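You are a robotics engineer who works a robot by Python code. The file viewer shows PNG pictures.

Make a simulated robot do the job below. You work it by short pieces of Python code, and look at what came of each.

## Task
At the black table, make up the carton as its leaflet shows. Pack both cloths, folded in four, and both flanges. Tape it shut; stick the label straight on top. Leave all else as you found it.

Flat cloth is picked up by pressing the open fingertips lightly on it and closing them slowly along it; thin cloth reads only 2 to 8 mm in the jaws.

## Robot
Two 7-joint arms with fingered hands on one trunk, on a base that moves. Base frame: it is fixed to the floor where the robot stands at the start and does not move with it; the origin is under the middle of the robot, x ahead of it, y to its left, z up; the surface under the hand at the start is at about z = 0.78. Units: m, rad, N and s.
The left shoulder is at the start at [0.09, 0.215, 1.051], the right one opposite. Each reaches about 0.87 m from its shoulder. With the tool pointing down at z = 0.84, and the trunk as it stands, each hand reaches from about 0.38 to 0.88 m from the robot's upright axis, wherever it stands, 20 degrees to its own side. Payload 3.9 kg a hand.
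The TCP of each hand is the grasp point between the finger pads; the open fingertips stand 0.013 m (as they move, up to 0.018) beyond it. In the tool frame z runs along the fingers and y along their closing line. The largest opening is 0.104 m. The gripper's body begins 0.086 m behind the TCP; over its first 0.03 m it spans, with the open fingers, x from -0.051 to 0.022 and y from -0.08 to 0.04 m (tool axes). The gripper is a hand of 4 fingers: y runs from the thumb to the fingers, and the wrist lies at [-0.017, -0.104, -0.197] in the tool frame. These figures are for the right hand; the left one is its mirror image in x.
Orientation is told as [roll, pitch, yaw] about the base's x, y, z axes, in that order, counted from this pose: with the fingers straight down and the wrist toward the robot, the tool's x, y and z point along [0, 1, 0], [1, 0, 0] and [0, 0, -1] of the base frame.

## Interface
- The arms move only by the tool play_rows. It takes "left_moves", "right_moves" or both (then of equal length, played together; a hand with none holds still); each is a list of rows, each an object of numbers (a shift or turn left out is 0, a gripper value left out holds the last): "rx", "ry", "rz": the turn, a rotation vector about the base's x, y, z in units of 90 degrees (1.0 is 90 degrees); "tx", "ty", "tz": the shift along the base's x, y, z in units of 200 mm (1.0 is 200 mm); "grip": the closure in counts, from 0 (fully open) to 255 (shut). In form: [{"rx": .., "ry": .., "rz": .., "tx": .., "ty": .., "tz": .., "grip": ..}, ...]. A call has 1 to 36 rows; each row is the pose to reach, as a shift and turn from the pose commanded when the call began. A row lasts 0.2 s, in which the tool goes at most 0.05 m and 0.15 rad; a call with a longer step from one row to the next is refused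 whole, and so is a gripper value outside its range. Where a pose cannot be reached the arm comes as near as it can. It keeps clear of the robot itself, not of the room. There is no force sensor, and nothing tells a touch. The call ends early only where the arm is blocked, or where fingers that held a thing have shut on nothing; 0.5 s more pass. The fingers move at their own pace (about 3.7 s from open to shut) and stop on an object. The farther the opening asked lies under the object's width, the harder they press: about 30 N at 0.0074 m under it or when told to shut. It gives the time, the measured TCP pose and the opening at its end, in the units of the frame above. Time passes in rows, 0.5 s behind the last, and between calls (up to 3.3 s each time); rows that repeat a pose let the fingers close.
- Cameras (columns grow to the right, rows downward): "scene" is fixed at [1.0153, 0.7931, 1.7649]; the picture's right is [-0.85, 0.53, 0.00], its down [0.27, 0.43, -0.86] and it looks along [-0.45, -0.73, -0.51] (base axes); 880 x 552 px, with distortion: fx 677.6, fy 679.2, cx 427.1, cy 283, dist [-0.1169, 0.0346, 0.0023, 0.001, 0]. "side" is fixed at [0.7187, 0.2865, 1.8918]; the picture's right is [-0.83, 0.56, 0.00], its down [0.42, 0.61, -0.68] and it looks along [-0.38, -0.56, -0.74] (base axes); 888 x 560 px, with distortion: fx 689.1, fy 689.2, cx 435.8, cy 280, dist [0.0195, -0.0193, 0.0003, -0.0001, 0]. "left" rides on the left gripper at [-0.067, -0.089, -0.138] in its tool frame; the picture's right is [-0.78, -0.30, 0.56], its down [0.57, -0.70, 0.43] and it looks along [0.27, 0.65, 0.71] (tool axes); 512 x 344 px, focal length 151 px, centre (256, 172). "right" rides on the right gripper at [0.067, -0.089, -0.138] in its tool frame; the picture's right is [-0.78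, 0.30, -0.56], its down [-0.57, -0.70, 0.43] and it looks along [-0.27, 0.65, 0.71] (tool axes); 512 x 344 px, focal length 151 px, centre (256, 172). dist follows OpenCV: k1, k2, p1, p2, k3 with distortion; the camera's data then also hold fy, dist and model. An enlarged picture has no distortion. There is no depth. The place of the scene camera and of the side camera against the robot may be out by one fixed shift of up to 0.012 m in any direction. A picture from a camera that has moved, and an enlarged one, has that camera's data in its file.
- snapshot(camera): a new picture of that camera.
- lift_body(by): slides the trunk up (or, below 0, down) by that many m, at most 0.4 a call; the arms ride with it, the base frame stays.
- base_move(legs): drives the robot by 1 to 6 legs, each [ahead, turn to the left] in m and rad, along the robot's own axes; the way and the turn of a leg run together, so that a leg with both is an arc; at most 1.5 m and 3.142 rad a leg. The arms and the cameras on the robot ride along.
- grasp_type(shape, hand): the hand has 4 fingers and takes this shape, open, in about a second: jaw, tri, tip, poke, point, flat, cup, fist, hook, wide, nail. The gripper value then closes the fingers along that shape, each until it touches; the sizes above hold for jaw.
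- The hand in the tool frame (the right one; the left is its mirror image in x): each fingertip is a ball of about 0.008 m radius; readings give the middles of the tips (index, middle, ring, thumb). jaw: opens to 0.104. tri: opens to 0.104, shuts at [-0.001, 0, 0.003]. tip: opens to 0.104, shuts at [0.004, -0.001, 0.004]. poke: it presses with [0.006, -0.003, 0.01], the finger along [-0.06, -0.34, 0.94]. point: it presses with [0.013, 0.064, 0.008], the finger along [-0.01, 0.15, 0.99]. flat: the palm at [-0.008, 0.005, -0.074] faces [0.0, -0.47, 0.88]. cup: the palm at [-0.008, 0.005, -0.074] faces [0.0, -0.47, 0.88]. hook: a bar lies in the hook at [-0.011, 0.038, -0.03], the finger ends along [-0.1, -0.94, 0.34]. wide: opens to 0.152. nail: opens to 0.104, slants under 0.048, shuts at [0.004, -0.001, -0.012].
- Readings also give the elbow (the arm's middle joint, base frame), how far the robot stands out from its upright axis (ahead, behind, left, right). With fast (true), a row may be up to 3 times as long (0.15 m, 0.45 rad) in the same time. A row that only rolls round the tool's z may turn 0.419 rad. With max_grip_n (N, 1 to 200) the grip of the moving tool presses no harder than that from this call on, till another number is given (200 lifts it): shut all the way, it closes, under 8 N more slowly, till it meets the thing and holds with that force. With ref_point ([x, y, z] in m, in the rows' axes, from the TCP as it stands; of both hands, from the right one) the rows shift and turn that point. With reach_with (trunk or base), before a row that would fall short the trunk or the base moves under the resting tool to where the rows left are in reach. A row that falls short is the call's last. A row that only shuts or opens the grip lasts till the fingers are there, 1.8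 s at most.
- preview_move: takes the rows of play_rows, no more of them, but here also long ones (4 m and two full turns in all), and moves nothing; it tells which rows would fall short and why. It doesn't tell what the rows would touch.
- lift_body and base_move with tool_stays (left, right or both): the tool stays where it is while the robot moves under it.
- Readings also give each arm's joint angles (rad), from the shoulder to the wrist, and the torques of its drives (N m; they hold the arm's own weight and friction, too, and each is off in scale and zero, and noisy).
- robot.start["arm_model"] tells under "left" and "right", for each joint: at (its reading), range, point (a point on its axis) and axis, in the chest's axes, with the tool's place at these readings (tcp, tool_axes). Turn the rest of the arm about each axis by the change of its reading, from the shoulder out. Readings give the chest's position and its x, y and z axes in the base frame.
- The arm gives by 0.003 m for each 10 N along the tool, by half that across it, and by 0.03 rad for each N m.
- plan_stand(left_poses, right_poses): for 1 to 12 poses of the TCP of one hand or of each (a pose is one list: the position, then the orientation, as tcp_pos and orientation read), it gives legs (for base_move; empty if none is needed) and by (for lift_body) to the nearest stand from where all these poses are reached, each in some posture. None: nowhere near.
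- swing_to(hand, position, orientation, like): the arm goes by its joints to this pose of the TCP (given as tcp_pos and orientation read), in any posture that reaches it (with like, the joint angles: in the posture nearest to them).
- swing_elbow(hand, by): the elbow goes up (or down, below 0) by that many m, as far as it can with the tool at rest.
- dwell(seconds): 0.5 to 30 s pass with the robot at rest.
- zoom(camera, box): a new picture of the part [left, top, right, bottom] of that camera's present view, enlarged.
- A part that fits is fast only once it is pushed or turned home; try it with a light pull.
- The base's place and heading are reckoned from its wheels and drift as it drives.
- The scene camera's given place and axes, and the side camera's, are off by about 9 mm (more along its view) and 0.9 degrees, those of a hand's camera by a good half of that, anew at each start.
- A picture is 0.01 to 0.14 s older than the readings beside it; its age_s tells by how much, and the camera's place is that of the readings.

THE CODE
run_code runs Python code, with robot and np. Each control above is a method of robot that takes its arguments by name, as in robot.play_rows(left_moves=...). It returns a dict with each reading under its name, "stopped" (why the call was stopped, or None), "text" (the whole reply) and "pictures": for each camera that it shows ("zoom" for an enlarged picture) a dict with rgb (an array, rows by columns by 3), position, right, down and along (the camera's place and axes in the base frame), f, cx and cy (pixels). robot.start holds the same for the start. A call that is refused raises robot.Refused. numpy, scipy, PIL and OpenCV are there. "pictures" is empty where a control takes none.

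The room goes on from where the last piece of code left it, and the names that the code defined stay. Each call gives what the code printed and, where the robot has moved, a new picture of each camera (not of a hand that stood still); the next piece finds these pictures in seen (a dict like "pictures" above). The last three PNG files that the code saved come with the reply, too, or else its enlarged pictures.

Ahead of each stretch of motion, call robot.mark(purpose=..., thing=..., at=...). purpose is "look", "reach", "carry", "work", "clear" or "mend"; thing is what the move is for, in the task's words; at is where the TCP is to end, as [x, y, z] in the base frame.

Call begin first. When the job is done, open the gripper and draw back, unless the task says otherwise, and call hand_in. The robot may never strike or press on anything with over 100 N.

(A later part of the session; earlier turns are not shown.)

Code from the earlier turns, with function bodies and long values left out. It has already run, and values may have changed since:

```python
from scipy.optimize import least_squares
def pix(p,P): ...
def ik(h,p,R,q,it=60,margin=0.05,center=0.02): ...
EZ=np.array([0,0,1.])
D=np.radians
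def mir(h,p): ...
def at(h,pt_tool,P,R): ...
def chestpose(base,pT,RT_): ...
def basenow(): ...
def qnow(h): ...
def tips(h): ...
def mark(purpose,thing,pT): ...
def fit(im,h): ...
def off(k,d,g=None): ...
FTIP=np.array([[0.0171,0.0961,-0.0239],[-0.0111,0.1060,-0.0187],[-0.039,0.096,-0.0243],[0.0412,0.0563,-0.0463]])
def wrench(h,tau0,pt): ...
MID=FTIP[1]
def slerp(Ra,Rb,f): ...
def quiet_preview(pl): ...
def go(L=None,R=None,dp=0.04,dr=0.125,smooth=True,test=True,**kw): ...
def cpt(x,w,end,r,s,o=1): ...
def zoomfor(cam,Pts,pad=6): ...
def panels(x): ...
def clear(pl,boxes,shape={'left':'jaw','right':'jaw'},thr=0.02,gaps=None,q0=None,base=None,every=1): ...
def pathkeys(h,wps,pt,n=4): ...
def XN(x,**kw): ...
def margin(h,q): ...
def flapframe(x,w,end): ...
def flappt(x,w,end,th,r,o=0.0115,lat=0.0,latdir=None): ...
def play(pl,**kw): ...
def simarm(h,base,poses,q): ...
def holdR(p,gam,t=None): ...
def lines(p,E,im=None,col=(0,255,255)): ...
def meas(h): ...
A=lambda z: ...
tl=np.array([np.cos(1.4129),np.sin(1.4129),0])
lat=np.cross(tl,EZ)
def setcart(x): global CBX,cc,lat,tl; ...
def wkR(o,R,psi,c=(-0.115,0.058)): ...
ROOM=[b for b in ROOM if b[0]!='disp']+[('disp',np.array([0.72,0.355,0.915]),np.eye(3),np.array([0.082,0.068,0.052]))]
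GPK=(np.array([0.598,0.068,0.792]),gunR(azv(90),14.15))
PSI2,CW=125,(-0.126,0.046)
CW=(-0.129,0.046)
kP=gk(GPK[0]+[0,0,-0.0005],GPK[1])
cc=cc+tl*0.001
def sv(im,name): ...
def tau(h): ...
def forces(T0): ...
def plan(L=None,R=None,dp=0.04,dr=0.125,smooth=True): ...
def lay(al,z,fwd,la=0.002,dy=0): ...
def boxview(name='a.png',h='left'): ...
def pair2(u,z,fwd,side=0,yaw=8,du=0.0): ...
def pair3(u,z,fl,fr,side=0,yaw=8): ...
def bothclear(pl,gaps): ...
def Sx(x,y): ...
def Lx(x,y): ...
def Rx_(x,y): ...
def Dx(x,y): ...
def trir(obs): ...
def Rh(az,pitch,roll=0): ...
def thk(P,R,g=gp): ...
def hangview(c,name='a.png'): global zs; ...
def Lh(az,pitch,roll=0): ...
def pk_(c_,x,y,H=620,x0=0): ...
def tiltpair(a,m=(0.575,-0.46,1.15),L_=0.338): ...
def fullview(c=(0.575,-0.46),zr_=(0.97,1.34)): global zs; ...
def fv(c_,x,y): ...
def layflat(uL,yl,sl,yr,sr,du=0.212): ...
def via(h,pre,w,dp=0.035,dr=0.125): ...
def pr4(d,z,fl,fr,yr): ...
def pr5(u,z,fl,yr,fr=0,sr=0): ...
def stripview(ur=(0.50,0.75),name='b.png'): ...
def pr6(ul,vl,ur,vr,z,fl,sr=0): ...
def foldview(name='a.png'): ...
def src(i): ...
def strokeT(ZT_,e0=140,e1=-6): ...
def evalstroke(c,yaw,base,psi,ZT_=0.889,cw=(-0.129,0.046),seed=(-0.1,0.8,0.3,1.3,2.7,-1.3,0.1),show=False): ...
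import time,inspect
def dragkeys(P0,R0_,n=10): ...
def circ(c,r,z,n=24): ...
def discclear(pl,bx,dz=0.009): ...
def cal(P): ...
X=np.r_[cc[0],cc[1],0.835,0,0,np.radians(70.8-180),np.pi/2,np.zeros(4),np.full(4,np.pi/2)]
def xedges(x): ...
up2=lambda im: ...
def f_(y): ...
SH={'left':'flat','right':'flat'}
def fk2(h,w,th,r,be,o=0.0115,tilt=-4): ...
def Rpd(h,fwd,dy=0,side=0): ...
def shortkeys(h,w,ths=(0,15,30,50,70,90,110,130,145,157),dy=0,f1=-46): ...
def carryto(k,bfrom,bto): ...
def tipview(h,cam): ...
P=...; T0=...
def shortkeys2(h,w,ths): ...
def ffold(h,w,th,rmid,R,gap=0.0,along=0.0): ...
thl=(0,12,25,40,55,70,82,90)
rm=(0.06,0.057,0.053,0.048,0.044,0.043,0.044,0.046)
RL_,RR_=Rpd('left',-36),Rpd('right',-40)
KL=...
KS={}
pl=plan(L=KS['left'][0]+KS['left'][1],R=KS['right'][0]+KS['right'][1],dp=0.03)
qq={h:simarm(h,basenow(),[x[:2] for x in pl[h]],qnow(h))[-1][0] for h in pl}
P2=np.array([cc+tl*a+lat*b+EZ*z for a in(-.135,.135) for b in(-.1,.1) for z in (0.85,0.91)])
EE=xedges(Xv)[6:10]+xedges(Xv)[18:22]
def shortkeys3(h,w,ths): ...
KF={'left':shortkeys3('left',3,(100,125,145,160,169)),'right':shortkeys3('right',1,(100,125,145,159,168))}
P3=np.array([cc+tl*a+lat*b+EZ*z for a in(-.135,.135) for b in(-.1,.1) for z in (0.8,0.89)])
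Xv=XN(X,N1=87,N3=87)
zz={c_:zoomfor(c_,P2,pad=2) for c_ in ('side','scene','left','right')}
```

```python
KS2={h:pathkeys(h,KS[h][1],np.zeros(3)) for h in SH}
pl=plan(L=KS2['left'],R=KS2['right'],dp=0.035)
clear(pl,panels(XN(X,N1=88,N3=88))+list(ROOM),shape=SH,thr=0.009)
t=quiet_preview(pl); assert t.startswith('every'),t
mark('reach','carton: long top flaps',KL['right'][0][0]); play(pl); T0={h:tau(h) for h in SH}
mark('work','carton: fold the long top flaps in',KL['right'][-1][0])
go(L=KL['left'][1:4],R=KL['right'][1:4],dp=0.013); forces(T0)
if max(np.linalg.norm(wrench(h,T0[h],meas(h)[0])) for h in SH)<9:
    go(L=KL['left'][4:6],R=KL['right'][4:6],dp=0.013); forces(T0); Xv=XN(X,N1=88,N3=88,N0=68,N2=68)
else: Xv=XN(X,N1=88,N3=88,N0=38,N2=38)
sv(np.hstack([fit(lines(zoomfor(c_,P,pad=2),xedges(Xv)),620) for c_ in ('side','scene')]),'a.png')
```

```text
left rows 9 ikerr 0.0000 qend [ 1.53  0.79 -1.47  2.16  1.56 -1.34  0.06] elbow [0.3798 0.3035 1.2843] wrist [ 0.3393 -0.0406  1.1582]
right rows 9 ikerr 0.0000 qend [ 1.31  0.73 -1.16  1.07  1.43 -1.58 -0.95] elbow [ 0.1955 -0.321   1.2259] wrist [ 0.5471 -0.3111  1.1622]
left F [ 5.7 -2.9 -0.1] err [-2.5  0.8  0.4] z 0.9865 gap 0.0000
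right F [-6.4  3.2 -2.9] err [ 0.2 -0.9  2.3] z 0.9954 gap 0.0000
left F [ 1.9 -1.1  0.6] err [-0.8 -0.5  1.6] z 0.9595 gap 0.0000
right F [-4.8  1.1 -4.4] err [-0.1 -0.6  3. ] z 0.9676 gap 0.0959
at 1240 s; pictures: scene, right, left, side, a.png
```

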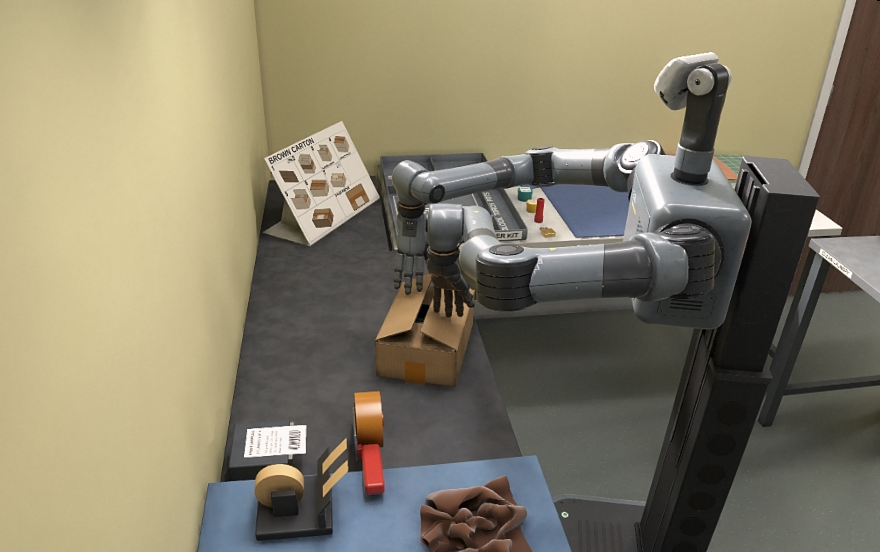

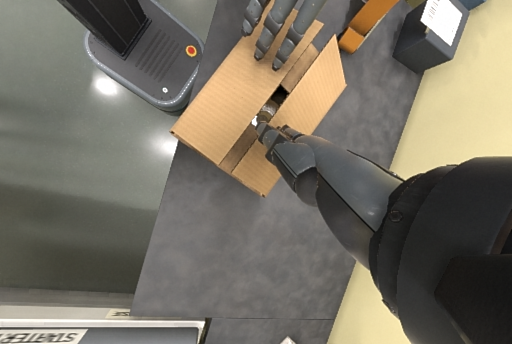

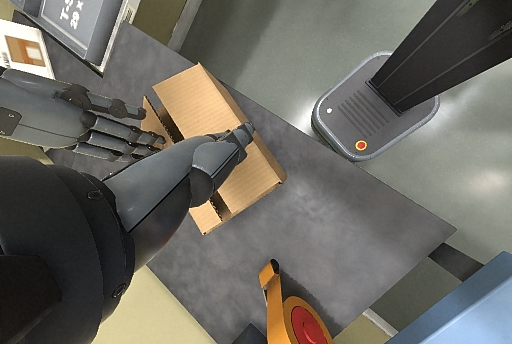

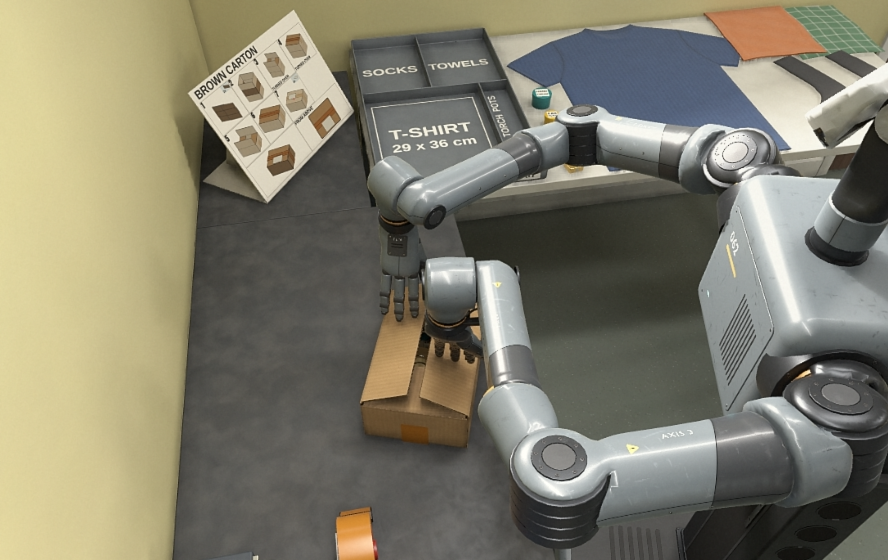

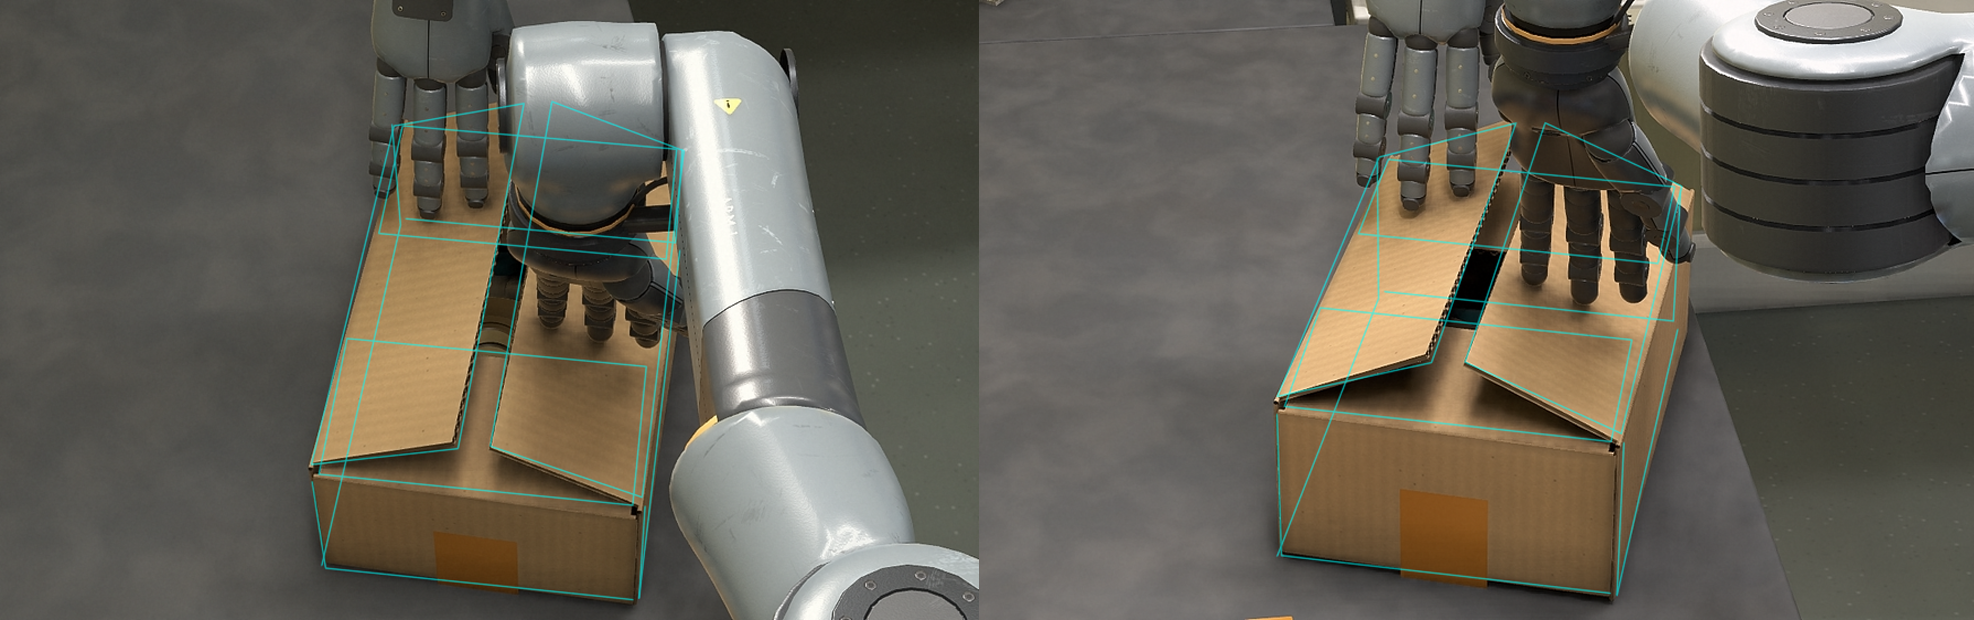

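```python
kl=KL['left'][6:]+[off(KL['left'][7],-EZ*0.004)]; kr=KL['right'][6:]+[off(KL['right'][7],-EZ*0.005)]
go(L=kl,R=kr,dp=0.01); forces(T0)
for h in SH: print(h,np.round(tips(h)[:3,2],4))
Xv=XN(X,N1=90,N3=90,N0=90,N2=90)
zz={c_:zoomfor(c_,P2,pad=2) for c_ in ('left','right')}
sv(np.hstack([fit(lines(zoomfor(c_,P3,pad=8),xedges(Xv)),620) for c_ in ('side','scene')]),'a.png')
sv(np.hstack([up2(lines(zz[h],xedges(Xv))) for h in SH]),'b.png')
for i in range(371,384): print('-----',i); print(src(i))
```

```text
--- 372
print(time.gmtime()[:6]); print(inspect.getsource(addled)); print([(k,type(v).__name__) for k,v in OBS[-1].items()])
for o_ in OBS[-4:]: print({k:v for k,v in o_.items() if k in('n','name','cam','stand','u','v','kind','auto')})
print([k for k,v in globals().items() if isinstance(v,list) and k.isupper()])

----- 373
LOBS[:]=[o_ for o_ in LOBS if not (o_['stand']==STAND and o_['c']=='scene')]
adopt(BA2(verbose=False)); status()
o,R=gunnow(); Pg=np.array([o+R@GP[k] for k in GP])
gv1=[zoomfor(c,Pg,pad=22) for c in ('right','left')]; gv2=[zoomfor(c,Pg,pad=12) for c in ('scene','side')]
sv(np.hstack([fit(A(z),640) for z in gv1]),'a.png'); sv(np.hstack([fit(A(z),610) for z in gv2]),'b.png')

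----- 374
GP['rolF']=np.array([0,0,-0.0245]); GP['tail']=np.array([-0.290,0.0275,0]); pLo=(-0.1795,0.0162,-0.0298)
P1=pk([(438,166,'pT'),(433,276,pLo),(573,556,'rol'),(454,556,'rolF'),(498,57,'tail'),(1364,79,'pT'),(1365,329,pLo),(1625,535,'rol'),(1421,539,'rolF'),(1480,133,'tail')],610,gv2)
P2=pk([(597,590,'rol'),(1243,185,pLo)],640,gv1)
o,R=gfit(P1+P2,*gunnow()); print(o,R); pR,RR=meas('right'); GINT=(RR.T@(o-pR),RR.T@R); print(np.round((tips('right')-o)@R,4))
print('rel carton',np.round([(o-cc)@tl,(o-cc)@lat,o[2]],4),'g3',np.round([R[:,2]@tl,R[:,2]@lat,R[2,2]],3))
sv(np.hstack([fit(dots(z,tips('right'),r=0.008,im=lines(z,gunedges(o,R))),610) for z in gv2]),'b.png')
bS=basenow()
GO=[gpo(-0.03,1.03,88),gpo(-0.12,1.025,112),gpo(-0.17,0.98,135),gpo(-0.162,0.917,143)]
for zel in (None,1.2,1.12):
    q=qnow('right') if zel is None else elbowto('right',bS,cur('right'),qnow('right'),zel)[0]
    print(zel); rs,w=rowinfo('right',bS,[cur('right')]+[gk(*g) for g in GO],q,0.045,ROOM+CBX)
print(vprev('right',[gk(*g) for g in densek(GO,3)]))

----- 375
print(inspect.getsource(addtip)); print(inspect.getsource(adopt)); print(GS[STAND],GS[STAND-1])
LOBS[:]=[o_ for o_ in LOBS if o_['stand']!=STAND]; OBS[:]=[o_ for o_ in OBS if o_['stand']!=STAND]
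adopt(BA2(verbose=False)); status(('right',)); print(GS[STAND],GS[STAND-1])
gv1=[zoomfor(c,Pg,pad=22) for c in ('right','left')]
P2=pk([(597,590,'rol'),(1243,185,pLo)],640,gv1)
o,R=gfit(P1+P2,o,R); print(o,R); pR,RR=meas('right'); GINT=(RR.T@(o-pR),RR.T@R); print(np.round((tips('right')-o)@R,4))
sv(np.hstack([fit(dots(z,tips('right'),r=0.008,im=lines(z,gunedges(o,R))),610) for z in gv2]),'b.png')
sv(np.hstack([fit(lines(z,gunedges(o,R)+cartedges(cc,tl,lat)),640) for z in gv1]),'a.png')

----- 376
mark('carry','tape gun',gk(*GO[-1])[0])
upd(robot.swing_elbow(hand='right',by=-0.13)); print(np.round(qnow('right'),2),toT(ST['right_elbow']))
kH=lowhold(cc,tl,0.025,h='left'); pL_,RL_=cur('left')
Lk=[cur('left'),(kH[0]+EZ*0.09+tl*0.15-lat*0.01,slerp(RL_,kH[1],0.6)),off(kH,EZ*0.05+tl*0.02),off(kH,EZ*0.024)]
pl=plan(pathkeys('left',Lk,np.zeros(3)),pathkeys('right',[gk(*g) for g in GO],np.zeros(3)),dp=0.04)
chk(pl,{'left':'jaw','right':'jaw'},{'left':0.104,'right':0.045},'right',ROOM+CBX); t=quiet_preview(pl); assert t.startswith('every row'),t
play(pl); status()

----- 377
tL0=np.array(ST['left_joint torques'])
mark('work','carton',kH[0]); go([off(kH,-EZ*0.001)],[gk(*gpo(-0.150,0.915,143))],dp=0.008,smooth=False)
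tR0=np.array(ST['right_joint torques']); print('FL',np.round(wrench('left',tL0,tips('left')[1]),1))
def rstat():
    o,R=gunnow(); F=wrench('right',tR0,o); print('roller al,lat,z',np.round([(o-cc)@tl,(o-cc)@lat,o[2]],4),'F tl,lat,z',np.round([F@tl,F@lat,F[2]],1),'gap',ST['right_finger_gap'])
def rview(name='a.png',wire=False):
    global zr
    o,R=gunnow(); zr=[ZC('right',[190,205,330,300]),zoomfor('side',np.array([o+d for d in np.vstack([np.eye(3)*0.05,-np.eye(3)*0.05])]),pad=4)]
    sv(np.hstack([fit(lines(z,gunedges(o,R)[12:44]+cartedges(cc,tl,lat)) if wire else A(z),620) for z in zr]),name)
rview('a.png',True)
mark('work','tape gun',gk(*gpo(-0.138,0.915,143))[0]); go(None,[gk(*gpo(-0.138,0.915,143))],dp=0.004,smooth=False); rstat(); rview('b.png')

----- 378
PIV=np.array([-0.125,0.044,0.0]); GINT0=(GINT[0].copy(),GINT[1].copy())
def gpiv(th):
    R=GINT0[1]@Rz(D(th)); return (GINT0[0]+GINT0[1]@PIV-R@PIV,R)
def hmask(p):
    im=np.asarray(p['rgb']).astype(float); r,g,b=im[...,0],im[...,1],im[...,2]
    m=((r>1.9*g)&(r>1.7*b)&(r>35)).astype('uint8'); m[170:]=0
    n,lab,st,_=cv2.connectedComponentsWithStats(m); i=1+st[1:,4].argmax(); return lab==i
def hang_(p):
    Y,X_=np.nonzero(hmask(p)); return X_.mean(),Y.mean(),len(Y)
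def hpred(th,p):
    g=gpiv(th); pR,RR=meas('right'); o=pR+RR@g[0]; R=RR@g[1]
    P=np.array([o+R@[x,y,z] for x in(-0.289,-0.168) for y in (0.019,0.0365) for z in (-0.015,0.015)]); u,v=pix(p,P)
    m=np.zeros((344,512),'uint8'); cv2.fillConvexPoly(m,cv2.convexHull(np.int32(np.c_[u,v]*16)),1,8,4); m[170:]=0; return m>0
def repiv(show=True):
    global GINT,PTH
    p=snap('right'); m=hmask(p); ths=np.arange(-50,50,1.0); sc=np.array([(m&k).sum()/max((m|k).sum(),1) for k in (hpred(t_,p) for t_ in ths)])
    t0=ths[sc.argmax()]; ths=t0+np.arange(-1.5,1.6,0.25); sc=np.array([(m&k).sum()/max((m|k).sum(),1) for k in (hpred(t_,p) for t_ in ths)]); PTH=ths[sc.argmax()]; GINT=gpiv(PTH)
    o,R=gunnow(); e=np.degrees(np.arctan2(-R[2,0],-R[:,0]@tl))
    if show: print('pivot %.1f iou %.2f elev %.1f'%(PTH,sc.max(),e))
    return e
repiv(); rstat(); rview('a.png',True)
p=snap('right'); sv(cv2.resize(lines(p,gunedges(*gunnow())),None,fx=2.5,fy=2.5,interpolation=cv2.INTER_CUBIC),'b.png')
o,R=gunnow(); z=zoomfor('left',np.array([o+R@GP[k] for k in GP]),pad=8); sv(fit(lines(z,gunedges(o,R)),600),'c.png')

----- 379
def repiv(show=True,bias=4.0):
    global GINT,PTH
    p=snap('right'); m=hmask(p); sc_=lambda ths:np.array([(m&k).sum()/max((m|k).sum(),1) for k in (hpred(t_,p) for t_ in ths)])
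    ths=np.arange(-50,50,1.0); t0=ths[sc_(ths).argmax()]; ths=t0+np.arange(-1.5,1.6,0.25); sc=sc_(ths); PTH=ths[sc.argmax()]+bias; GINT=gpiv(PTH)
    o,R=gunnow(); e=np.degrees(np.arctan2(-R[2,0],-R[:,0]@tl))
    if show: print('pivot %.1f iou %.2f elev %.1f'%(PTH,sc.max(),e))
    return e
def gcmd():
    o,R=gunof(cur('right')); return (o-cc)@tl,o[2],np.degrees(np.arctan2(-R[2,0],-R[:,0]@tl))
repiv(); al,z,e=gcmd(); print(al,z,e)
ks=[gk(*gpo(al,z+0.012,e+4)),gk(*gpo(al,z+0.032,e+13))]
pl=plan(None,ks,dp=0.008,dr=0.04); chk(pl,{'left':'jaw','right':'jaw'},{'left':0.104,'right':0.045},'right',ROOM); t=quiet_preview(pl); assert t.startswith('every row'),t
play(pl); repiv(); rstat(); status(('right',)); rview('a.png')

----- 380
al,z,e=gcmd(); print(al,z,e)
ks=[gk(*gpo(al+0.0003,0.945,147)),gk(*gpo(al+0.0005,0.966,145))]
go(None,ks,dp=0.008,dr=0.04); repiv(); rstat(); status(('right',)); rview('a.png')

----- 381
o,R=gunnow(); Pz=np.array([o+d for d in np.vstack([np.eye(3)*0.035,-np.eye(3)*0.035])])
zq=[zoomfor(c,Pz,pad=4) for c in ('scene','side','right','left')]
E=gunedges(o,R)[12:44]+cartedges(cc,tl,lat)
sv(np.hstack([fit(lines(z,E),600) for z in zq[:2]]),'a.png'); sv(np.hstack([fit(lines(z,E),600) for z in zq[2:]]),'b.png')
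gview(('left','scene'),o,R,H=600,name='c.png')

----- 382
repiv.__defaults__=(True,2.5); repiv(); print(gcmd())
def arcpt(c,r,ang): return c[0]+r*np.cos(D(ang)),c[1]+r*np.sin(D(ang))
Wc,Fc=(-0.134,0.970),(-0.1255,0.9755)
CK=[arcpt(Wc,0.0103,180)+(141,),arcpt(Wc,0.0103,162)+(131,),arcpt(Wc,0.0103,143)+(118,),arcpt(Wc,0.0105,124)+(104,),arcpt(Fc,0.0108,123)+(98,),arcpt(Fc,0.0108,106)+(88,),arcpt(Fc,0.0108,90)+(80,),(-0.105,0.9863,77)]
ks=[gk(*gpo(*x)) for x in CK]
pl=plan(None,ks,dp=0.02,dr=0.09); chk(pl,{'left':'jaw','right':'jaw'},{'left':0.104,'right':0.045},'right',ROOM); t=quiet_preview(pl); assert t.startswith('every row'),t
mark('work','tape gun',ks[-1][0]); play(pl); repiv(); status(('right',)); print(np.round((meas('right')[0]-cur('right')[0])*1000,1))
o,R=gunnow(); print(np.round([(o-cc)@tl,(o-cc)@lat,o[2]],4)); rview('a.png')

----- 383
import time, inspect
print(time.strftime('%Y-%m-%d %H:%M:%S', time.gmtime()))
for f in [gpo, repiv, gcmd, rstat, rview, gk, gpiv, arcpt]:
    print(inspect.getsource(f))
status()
at 1242 s; pictures: scene, right, left, side, a.png, b.png
```

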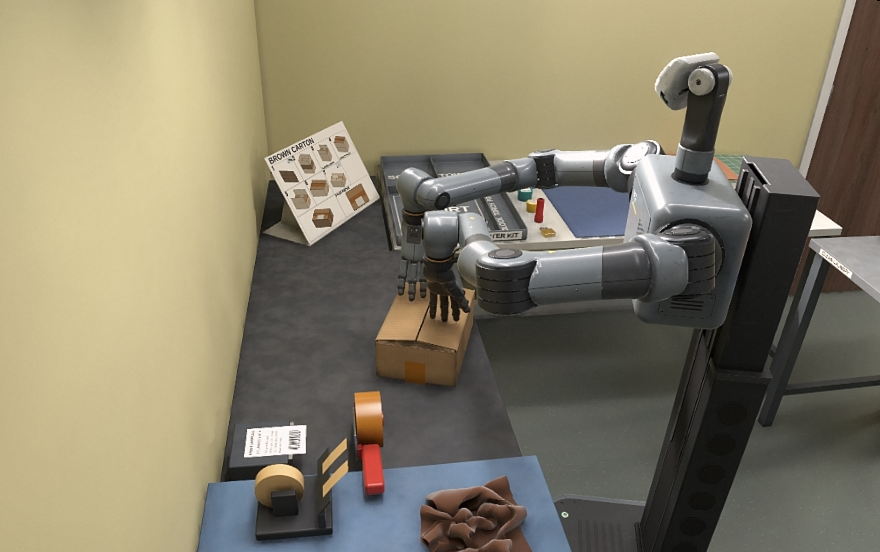

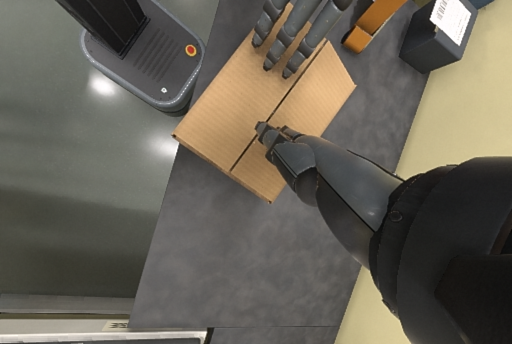

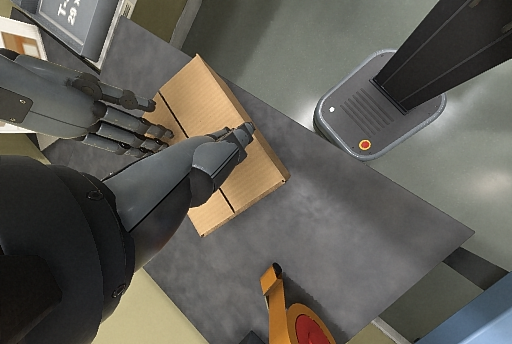

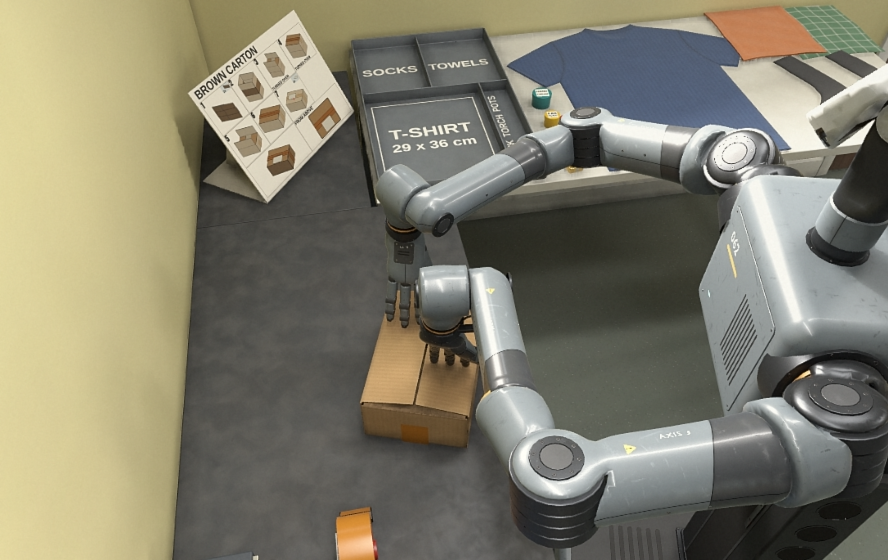

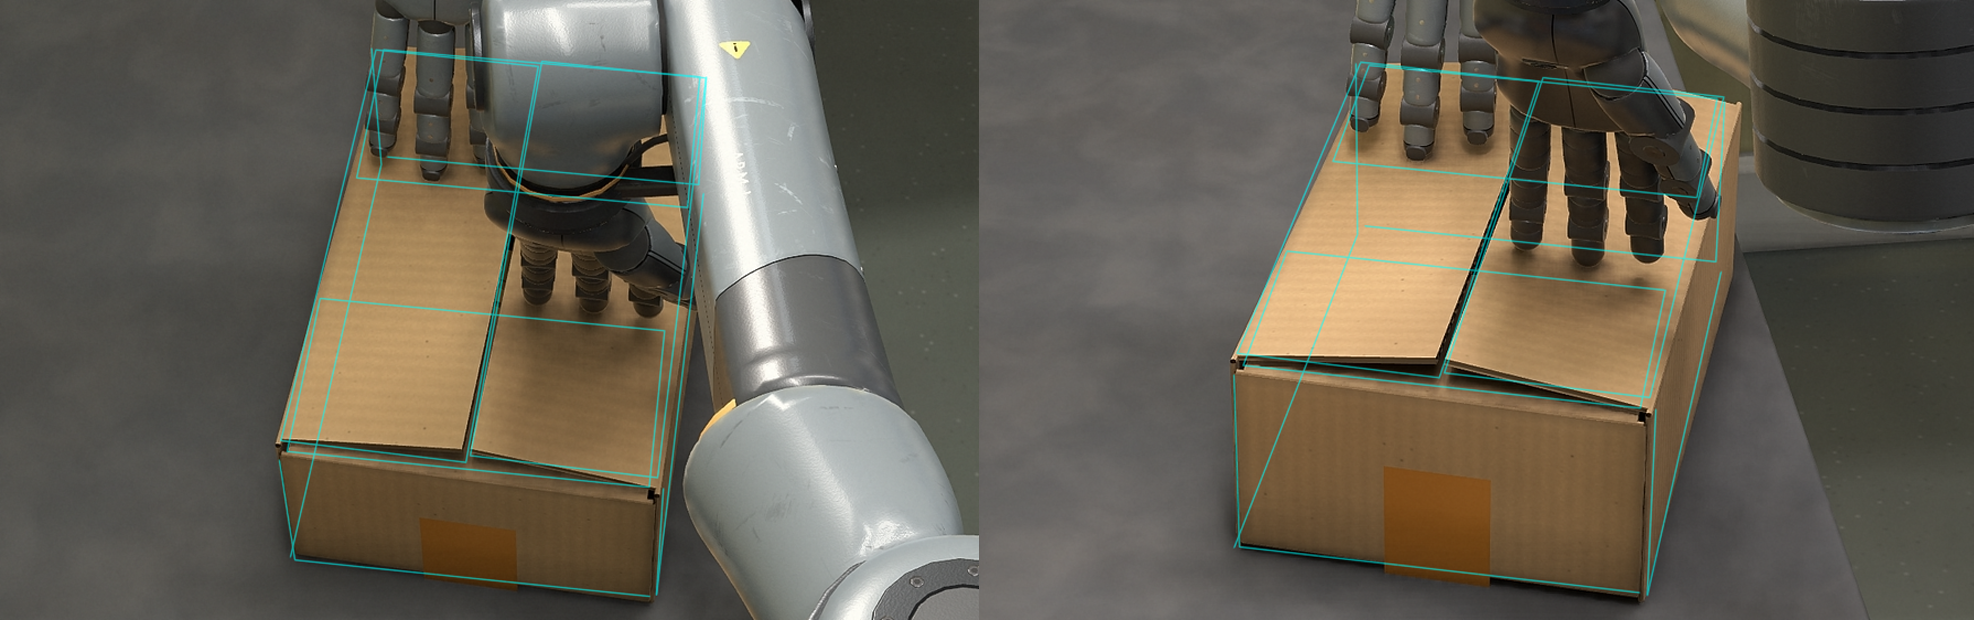

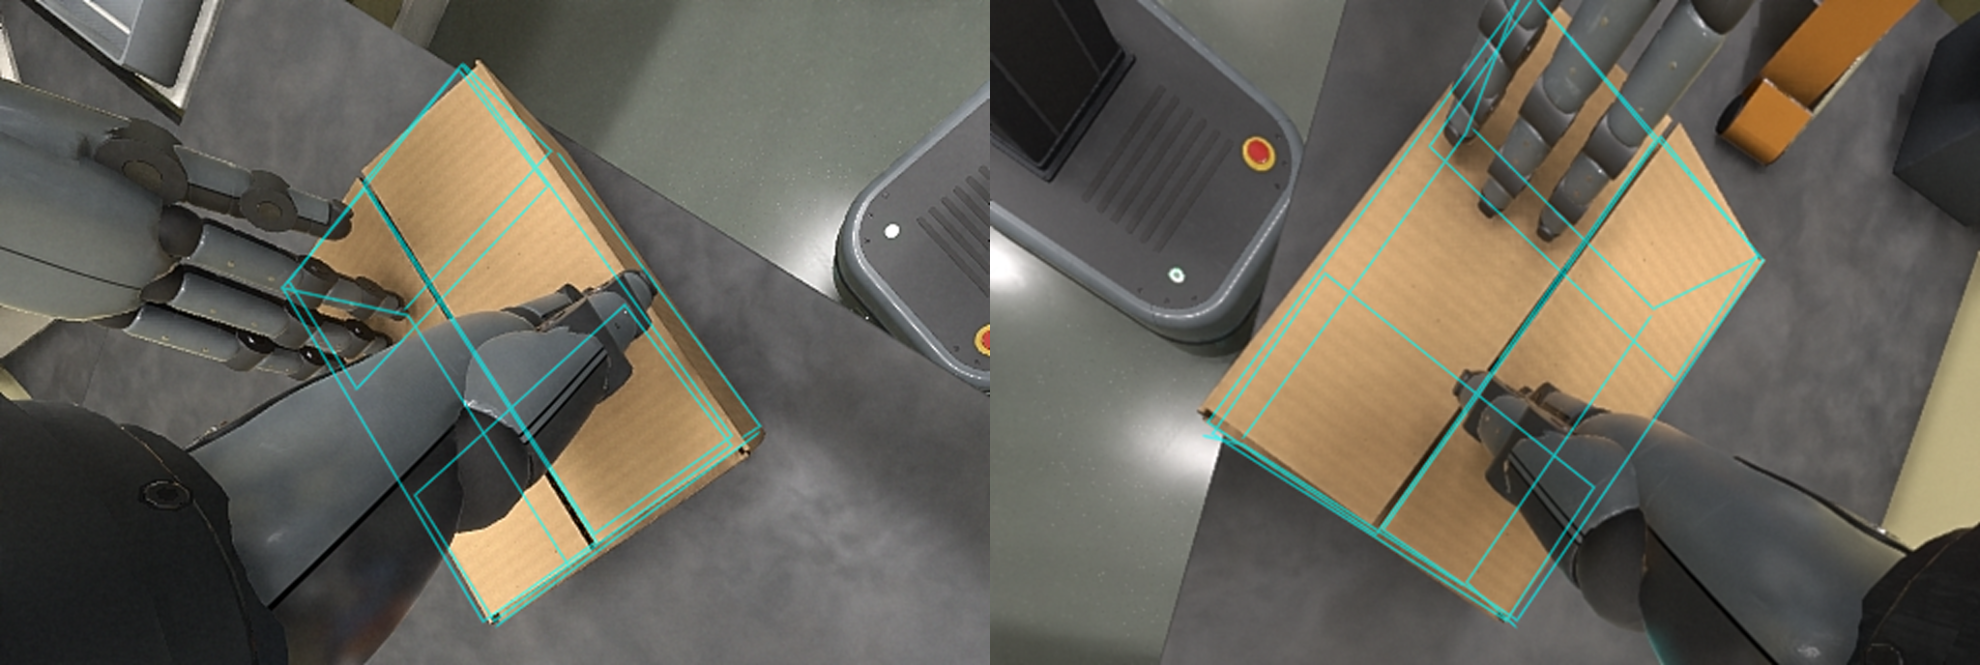

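```python
go(L=[off(KL['left'][7],-EZ*0.007)],R=[off(KL['right'][7],-EZ*0.010)],dp=0.01,test=False)
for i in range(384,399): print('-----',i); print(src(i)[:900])
forces(T0)
for h in SH: print(h,np.round(tips(h)[:3,2],4))
zs=zoomfor('side',P3,pad=8); zc_=zoomfor('scene',P3,pad=8)
sv(np.hstack([fit(A(z),620) for z in (zs,zc_)]),'a.png')
```

```text
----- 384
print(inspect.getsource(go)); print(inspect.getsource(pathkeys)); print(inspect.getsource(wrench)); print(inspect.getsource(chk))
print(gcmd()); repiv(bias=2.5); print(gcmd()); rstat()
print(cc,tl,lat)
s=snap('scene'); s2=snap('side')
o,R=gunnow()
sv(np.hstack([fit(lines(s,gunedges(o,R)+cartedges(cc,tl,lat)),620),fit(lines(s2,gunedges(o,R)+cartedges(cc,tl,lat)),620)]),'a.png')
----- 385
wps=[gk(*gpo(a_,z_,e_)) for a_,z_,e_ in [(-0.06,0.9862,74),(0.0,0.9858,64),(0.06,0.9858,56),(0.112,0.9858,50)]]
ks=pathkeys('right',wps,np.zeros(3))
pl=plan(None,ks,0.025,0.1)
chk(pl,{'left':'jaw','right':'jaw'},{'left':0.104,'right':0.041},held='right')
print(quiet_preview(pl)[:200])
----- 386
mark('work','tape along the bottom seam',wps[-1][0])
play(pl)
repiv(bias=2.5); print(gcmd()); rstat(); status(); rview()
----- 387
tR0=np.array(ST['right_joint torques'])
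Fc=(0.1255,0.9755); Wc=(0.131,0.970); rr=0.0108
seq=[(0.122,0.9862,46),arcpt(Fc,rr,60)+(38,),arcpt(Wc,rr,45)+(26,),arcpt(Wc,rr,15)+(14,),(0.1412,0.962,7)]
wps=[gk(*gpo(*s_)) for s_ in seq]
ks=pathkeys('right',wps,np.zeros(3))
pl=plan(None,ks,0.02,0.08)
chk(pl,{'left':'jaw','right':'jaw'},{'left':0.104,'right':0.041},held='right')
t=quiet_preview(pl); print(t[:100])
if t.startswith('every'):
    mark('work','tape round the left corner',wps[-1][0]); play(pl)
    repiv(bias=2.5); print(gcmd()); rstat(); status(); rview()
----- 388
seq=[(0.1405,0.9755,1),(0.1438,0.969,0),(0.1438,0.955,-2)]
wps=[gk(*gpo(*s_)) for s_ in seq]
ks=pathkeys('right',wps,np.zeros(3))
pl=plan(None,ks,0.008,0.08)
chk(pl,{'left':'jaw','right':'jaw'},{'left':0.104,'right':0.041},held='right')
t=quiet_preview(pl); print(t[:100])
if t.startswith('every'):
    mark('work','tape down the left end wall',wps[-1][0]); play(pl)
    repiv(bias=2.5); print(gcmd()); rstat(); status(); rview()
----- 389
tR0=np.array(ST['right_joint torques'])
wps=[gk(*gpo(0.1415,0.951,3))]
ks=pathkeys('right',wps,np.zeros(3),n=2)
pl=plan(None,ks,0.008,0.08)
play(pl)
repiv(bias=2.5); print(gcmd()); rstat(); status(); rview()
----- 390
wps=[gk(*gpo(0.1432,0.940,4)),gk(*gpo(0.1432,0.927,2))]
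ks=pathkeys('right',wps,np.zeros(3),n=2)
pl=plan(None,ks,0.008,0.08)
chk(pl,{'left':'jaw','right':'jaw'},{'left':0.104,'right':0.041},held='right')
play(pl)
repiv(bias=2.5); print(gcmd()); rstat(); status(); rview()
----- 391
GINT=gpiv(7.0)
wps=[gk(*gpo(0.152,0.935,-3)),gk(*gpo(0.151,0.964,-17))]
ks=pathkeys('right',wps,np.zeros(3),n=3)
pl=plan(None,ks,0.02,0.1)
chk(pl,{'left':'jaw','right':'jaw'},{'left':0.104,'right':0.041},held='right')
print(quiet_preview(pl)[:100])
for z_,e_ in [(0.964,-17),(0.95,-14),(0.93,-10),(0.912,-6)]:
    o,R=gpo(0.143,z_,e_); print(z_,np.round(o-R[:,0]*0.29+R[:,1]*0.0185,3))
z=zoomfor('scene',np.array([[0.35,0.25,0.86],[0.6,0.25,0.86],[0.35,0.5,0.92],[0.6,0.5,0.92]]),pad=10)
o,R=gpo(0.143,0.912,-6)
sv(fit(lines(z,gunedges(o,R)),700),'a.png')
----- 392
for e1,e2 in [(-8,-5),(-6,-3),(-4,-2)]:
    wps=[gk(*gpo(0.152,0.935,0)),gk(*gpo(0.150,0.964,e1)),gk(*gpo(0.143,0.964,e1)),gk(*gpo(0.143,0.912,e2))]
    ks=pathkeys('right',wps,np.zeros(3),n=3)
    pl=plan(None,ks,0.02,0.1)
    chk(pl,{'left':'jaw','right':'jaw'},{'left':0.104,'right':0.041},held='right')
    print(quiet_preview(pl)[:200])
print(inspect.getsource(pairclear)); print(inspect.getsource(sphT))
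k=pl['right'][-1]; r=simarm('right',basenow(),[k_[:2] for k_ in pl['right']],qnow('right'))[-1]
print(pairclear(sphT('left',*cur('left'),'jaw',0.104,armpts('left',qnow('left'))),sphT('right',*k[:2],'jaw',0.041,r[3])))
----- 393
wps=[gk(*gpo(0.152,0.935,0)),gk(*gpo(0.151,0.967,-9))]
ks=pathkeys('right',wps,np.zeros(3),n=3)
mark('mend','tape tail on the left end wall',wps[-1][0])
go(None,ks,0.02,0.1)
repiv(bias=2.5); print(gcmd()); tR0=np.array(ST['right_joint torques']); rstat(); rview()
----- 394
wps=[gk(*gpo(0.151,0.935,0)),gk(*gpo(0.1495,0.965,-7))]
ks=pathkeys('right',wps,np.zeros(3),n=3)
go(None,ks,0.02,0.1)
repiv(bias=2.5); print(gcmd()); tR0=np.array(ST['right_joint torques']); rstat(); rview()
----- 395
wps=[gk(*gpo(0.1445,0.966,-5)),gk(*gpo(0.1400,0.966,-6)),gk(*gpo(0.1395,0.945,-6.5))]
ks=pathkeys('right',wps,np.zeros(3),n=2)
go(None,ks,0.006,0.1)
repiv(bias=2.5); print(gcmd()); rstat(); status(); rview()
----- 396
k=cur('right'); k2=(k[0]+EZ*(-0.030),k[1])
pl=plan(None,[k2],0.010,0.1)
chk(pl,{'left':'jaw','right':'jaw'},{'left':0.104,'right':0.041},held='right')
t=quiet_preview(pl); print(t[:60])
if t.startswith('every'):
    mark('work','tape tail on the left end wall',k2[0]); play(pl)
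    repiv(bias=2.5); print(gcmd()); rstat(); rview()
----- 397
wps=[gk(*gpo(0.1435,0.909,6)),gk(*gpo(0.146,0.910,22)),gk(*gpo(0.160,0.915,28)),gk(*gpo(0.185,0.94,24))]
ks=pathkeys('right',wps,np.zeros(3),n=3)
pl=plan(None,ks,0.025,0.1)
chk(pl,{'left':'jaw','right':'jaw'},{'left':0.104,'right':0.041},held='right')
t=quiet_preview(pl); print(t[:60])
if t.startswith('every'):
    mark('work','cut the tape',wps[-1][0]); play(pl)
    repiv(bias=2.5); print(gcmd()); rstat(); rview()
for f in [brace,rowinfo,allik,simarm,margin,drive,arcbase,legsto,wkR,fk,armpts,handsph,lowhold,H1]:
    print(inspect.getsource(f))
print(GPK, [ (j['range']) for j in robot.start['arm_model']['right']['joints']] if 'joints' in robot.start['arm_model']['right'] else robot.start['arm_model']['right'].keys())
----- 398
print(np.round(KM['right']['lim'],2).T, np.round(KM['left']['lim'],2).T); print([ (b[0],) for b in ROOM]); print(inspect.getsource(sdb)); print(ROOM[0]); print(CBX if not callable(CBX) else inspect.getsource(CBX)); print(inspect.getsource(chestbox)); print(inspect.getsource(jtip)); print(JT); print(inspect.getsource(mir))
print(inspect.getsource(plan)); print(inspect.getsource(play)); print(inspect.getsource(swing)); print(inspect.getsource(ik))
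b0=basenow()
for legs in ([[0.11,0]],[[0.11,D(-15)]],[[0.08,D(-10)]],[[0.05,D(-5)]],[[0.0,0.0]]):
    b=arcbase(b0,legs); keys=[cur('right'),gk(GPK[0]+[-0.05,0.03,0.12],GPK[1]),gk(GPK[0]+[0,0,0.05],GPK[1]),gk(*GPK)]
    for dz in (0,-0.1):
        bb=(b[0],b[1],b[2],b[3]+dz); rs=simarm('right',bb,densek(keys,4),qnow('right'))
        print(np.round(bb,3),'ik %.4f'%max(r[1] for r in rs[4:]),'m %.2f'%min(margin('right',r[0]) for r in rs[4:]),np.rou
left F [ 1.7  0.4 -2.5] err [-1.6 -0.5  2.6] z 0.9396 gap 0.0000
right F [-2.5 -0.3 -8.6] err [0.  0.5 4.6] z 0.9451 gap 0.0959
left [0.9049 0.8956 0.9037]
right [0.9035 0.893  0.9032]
at 1242 s; pictures: scene, right, left, side, a.png
```

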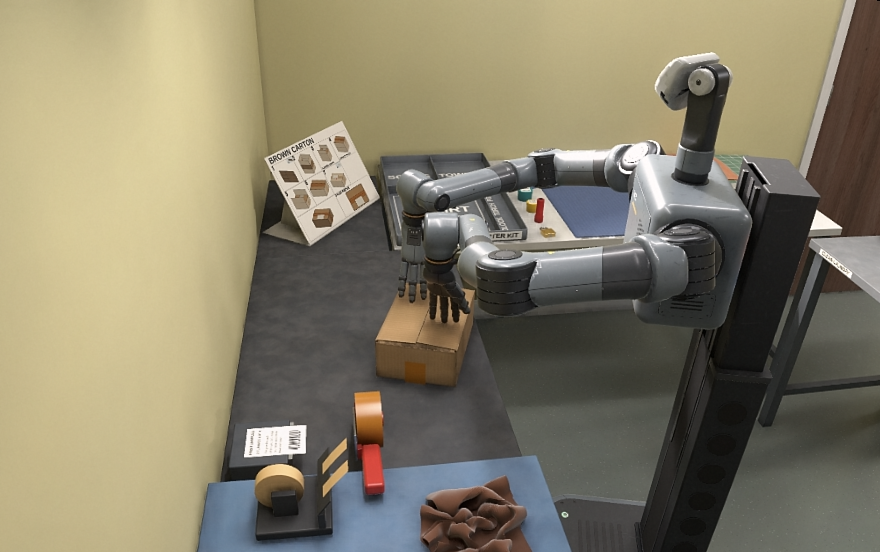

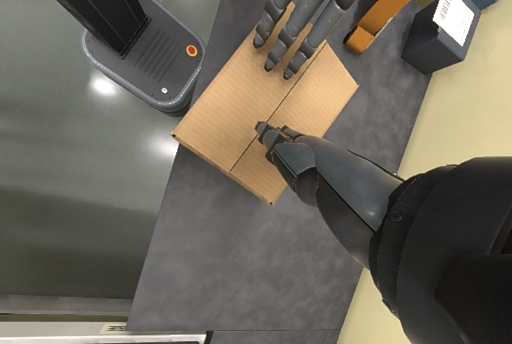

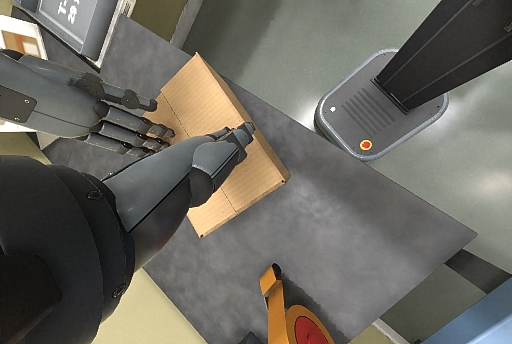

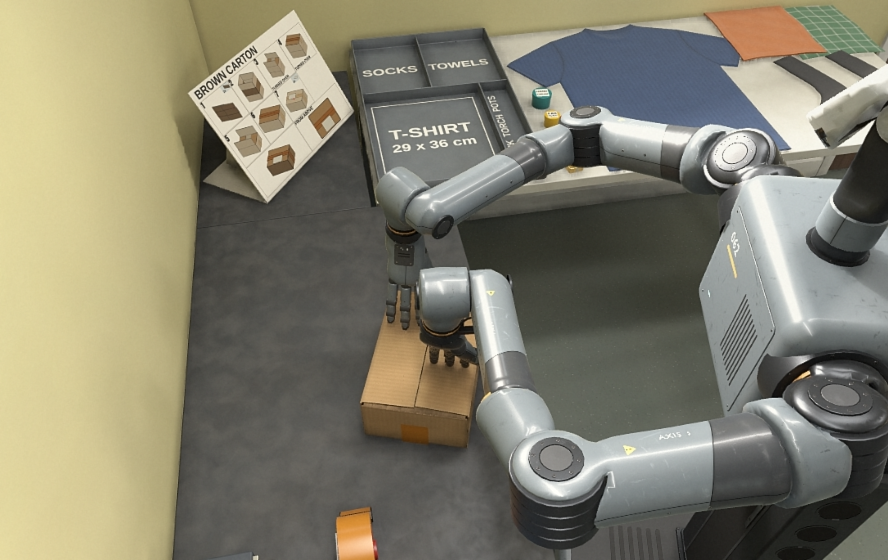

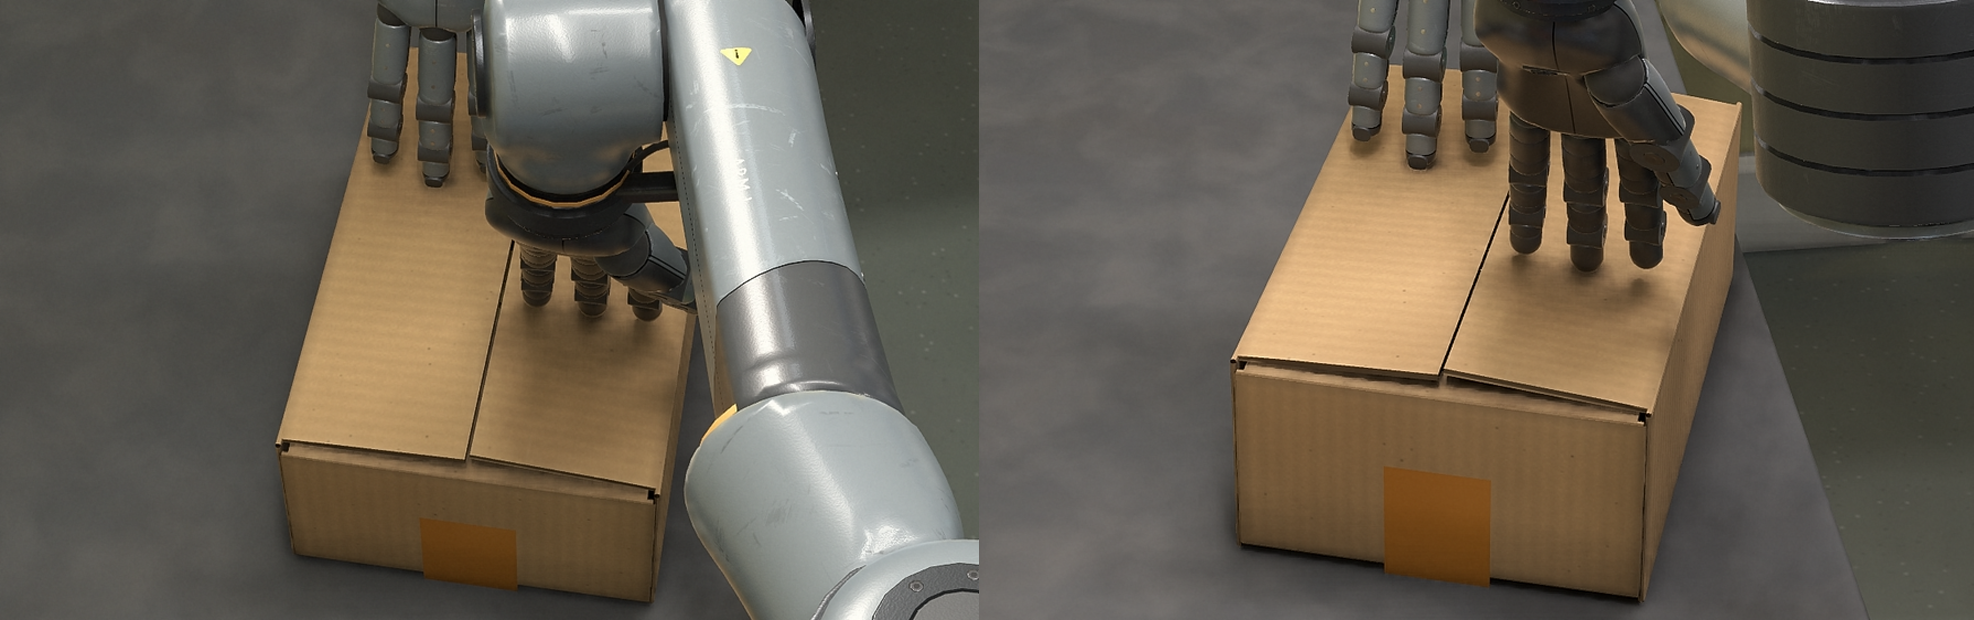

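```python
k1=620/A(zs).shape[0]; k2=620/A(zc_).shape[0]; x0_=A(zs).shape[1]*k1
pk3=[(zs,277/k1,445/k1,(2,'N',-1,1)),(zs,658/k1,497/k1,(0,'N',-1,0)),(zs,293/k1,553/k1,(2,'F',-1,1)),(zs,653/k1,600/k1,(0,'F',-1,0)),
(zc_,(1232-x0_)/k2,361/k2,(2,'N',-1,1)),(zc_,(1650-x0_)/k2,417/k2,(0,'N',-1,0)),(zc_,(1741-x0_)/k2,106/k2,(0,'N',-1,1)),(zc_,(1238-x0_)/k2,543/k2,(2,'F',-1,1)),(zc_,(1645-x0_)/k2,599/k2,(0,'F',-1,0))]
idx=[0,1,2,5,6]
def f_(y):
    x=X.copy(); x[idx]=y; r=[]
    for p,u,v,a in pk3:
        Pp_=cpt(x,*a); uu,vv=pix(p,Pp_[None]); sc=((Pp_-p['position'])@p['along'])/p['f']*1000; r+=[(uu[0]-u)*sc,(vv[0]-v)*sc]
    return np.r_[r,(y[4]-np.pi/2)*40]
s=least_squares(f_,X[idx]); X[idx]=s.x; print(np.round(X[:3],4),np.degrees(X[5:7]).round(1),np.round(s.fun,1))
ZT=0.889; setcart([X[0],X[1],X[5]+np.pi]); yc=np.degrees(np.arctan2(tl[1],tl[0])); print(cc,yc)
X=XN(X,N1=90,N3=90,N0=52,N2=52)
print(GPK,kP[0],PSI2,CW); kG=wkR(*GPK,PSI2,CW); print(kG)
b0=basenow()
for zc in (1.24,1.18,1.12,1.06):
    for dh in (0,6):
        base=np.r_[b0[:2],b0[2]+D(dh),zc]
        q,ep,er,Pj=ik('right',*chestpose(base,*kG[:2]),np.array([1.5,-0.14,-1.78,0.72,1.0,-1.12,1.27]),it=80,center=0.01)
        print(zc,dh,'%.4f %.3f m %.2f'%(ep,er,margin('right',q)),np.round(q,2), evalstroke(cc,yc,base,125)[0][:2])
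```

```text
[ 0.4329 -0.181   0.8326] [-109.8   90.3] [-1.4 -0.6  1.6 -0.8 -1.  -0.9  0.8  0.6 -1.  -0.2  1.7 -0.3 -0.1  0.3 -1.   0.7  0.2  1.3  0.2]
[ 0.4329 -0.181   0.    ] 70.23368655598307
(array([0.598, 0.068, 0.792]), array([[-0.    , -0.    , -1.    ],
       [-0.9697, -0.2445,  0.    ],
       [-0.2445,  0.9697, -0.    ]])) [0.6025 0.1797 0.868 ] 125 (-0.129, 0.046)
(array([0.599 , 0.1818, 0.8681]), array([[ 0.    ,  1.    , -0.    ],
       [ 0.9345, -0.    , -0.3559],
       [-0.3559,  0.    , -0.9345]]))
1.24 0 0.0415 0.041 m 0.05 [ 1.55 -0.35 -1.98  0.63  1.12 -1.03  1.28] ('ik 0.221 m 0.05', (18, 'table', 'palm', 2))
1.24 6 0.0118 0.026 m 0.05 [ 1.49 -0.35 -1.95  0.52  1.12 -1.06  1.23] ('ik 0.014 m 0.05', (18, 'table', 'palm', 2))
1.18 0 0.0242 0.030 m 0.05 [ 1.68 -0.35 -1.92  0.64  1.24 -1.09  1.21] ('ik 0.006 m 0.05', (18, 'table', 'palm', 2))
1.18 6 0.0002 0.000 m 0.05 [ 1.57 -0.35 -1.8   0.5   1.11 -1.16  1.12] ('ik 0.000 m 0.13', (18, 'table', 'palm', 2))
1.12 0 0.0097 0.022 m 0.05 [ 1.77 -0.35 -1.78  0.61  1.24 -1.17  1.1 ] ('ik 0.000 m 0.12', (18, 'table', 'palm', 2))
1.12 6 0.0001 0.000 m 0.20 [ 1.68 -0.2  -1.67  0.74  1.08 -1.27  1.15] ('ik 0.000 m 0.13', (18, 'table', 'palm', 2))
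1.06 0 0.0045 0.011 m 0.05 [ 1.89 -0.35 -1.74  0.56  1.36 -1.22  1.01] ('ik 0.000 m 0.20', (18, 'table', 'palm', 2))
1.06 6 0.0000 0.000 m 0.28 [ 1.77 -0.12 -1.59  0.82  1.12 -1.35  1.11] ('ik 0.228 m 0.05', (18, 'table', 'palm', 2))
at 1242 s; pictures: none, as the robot has not moved
```

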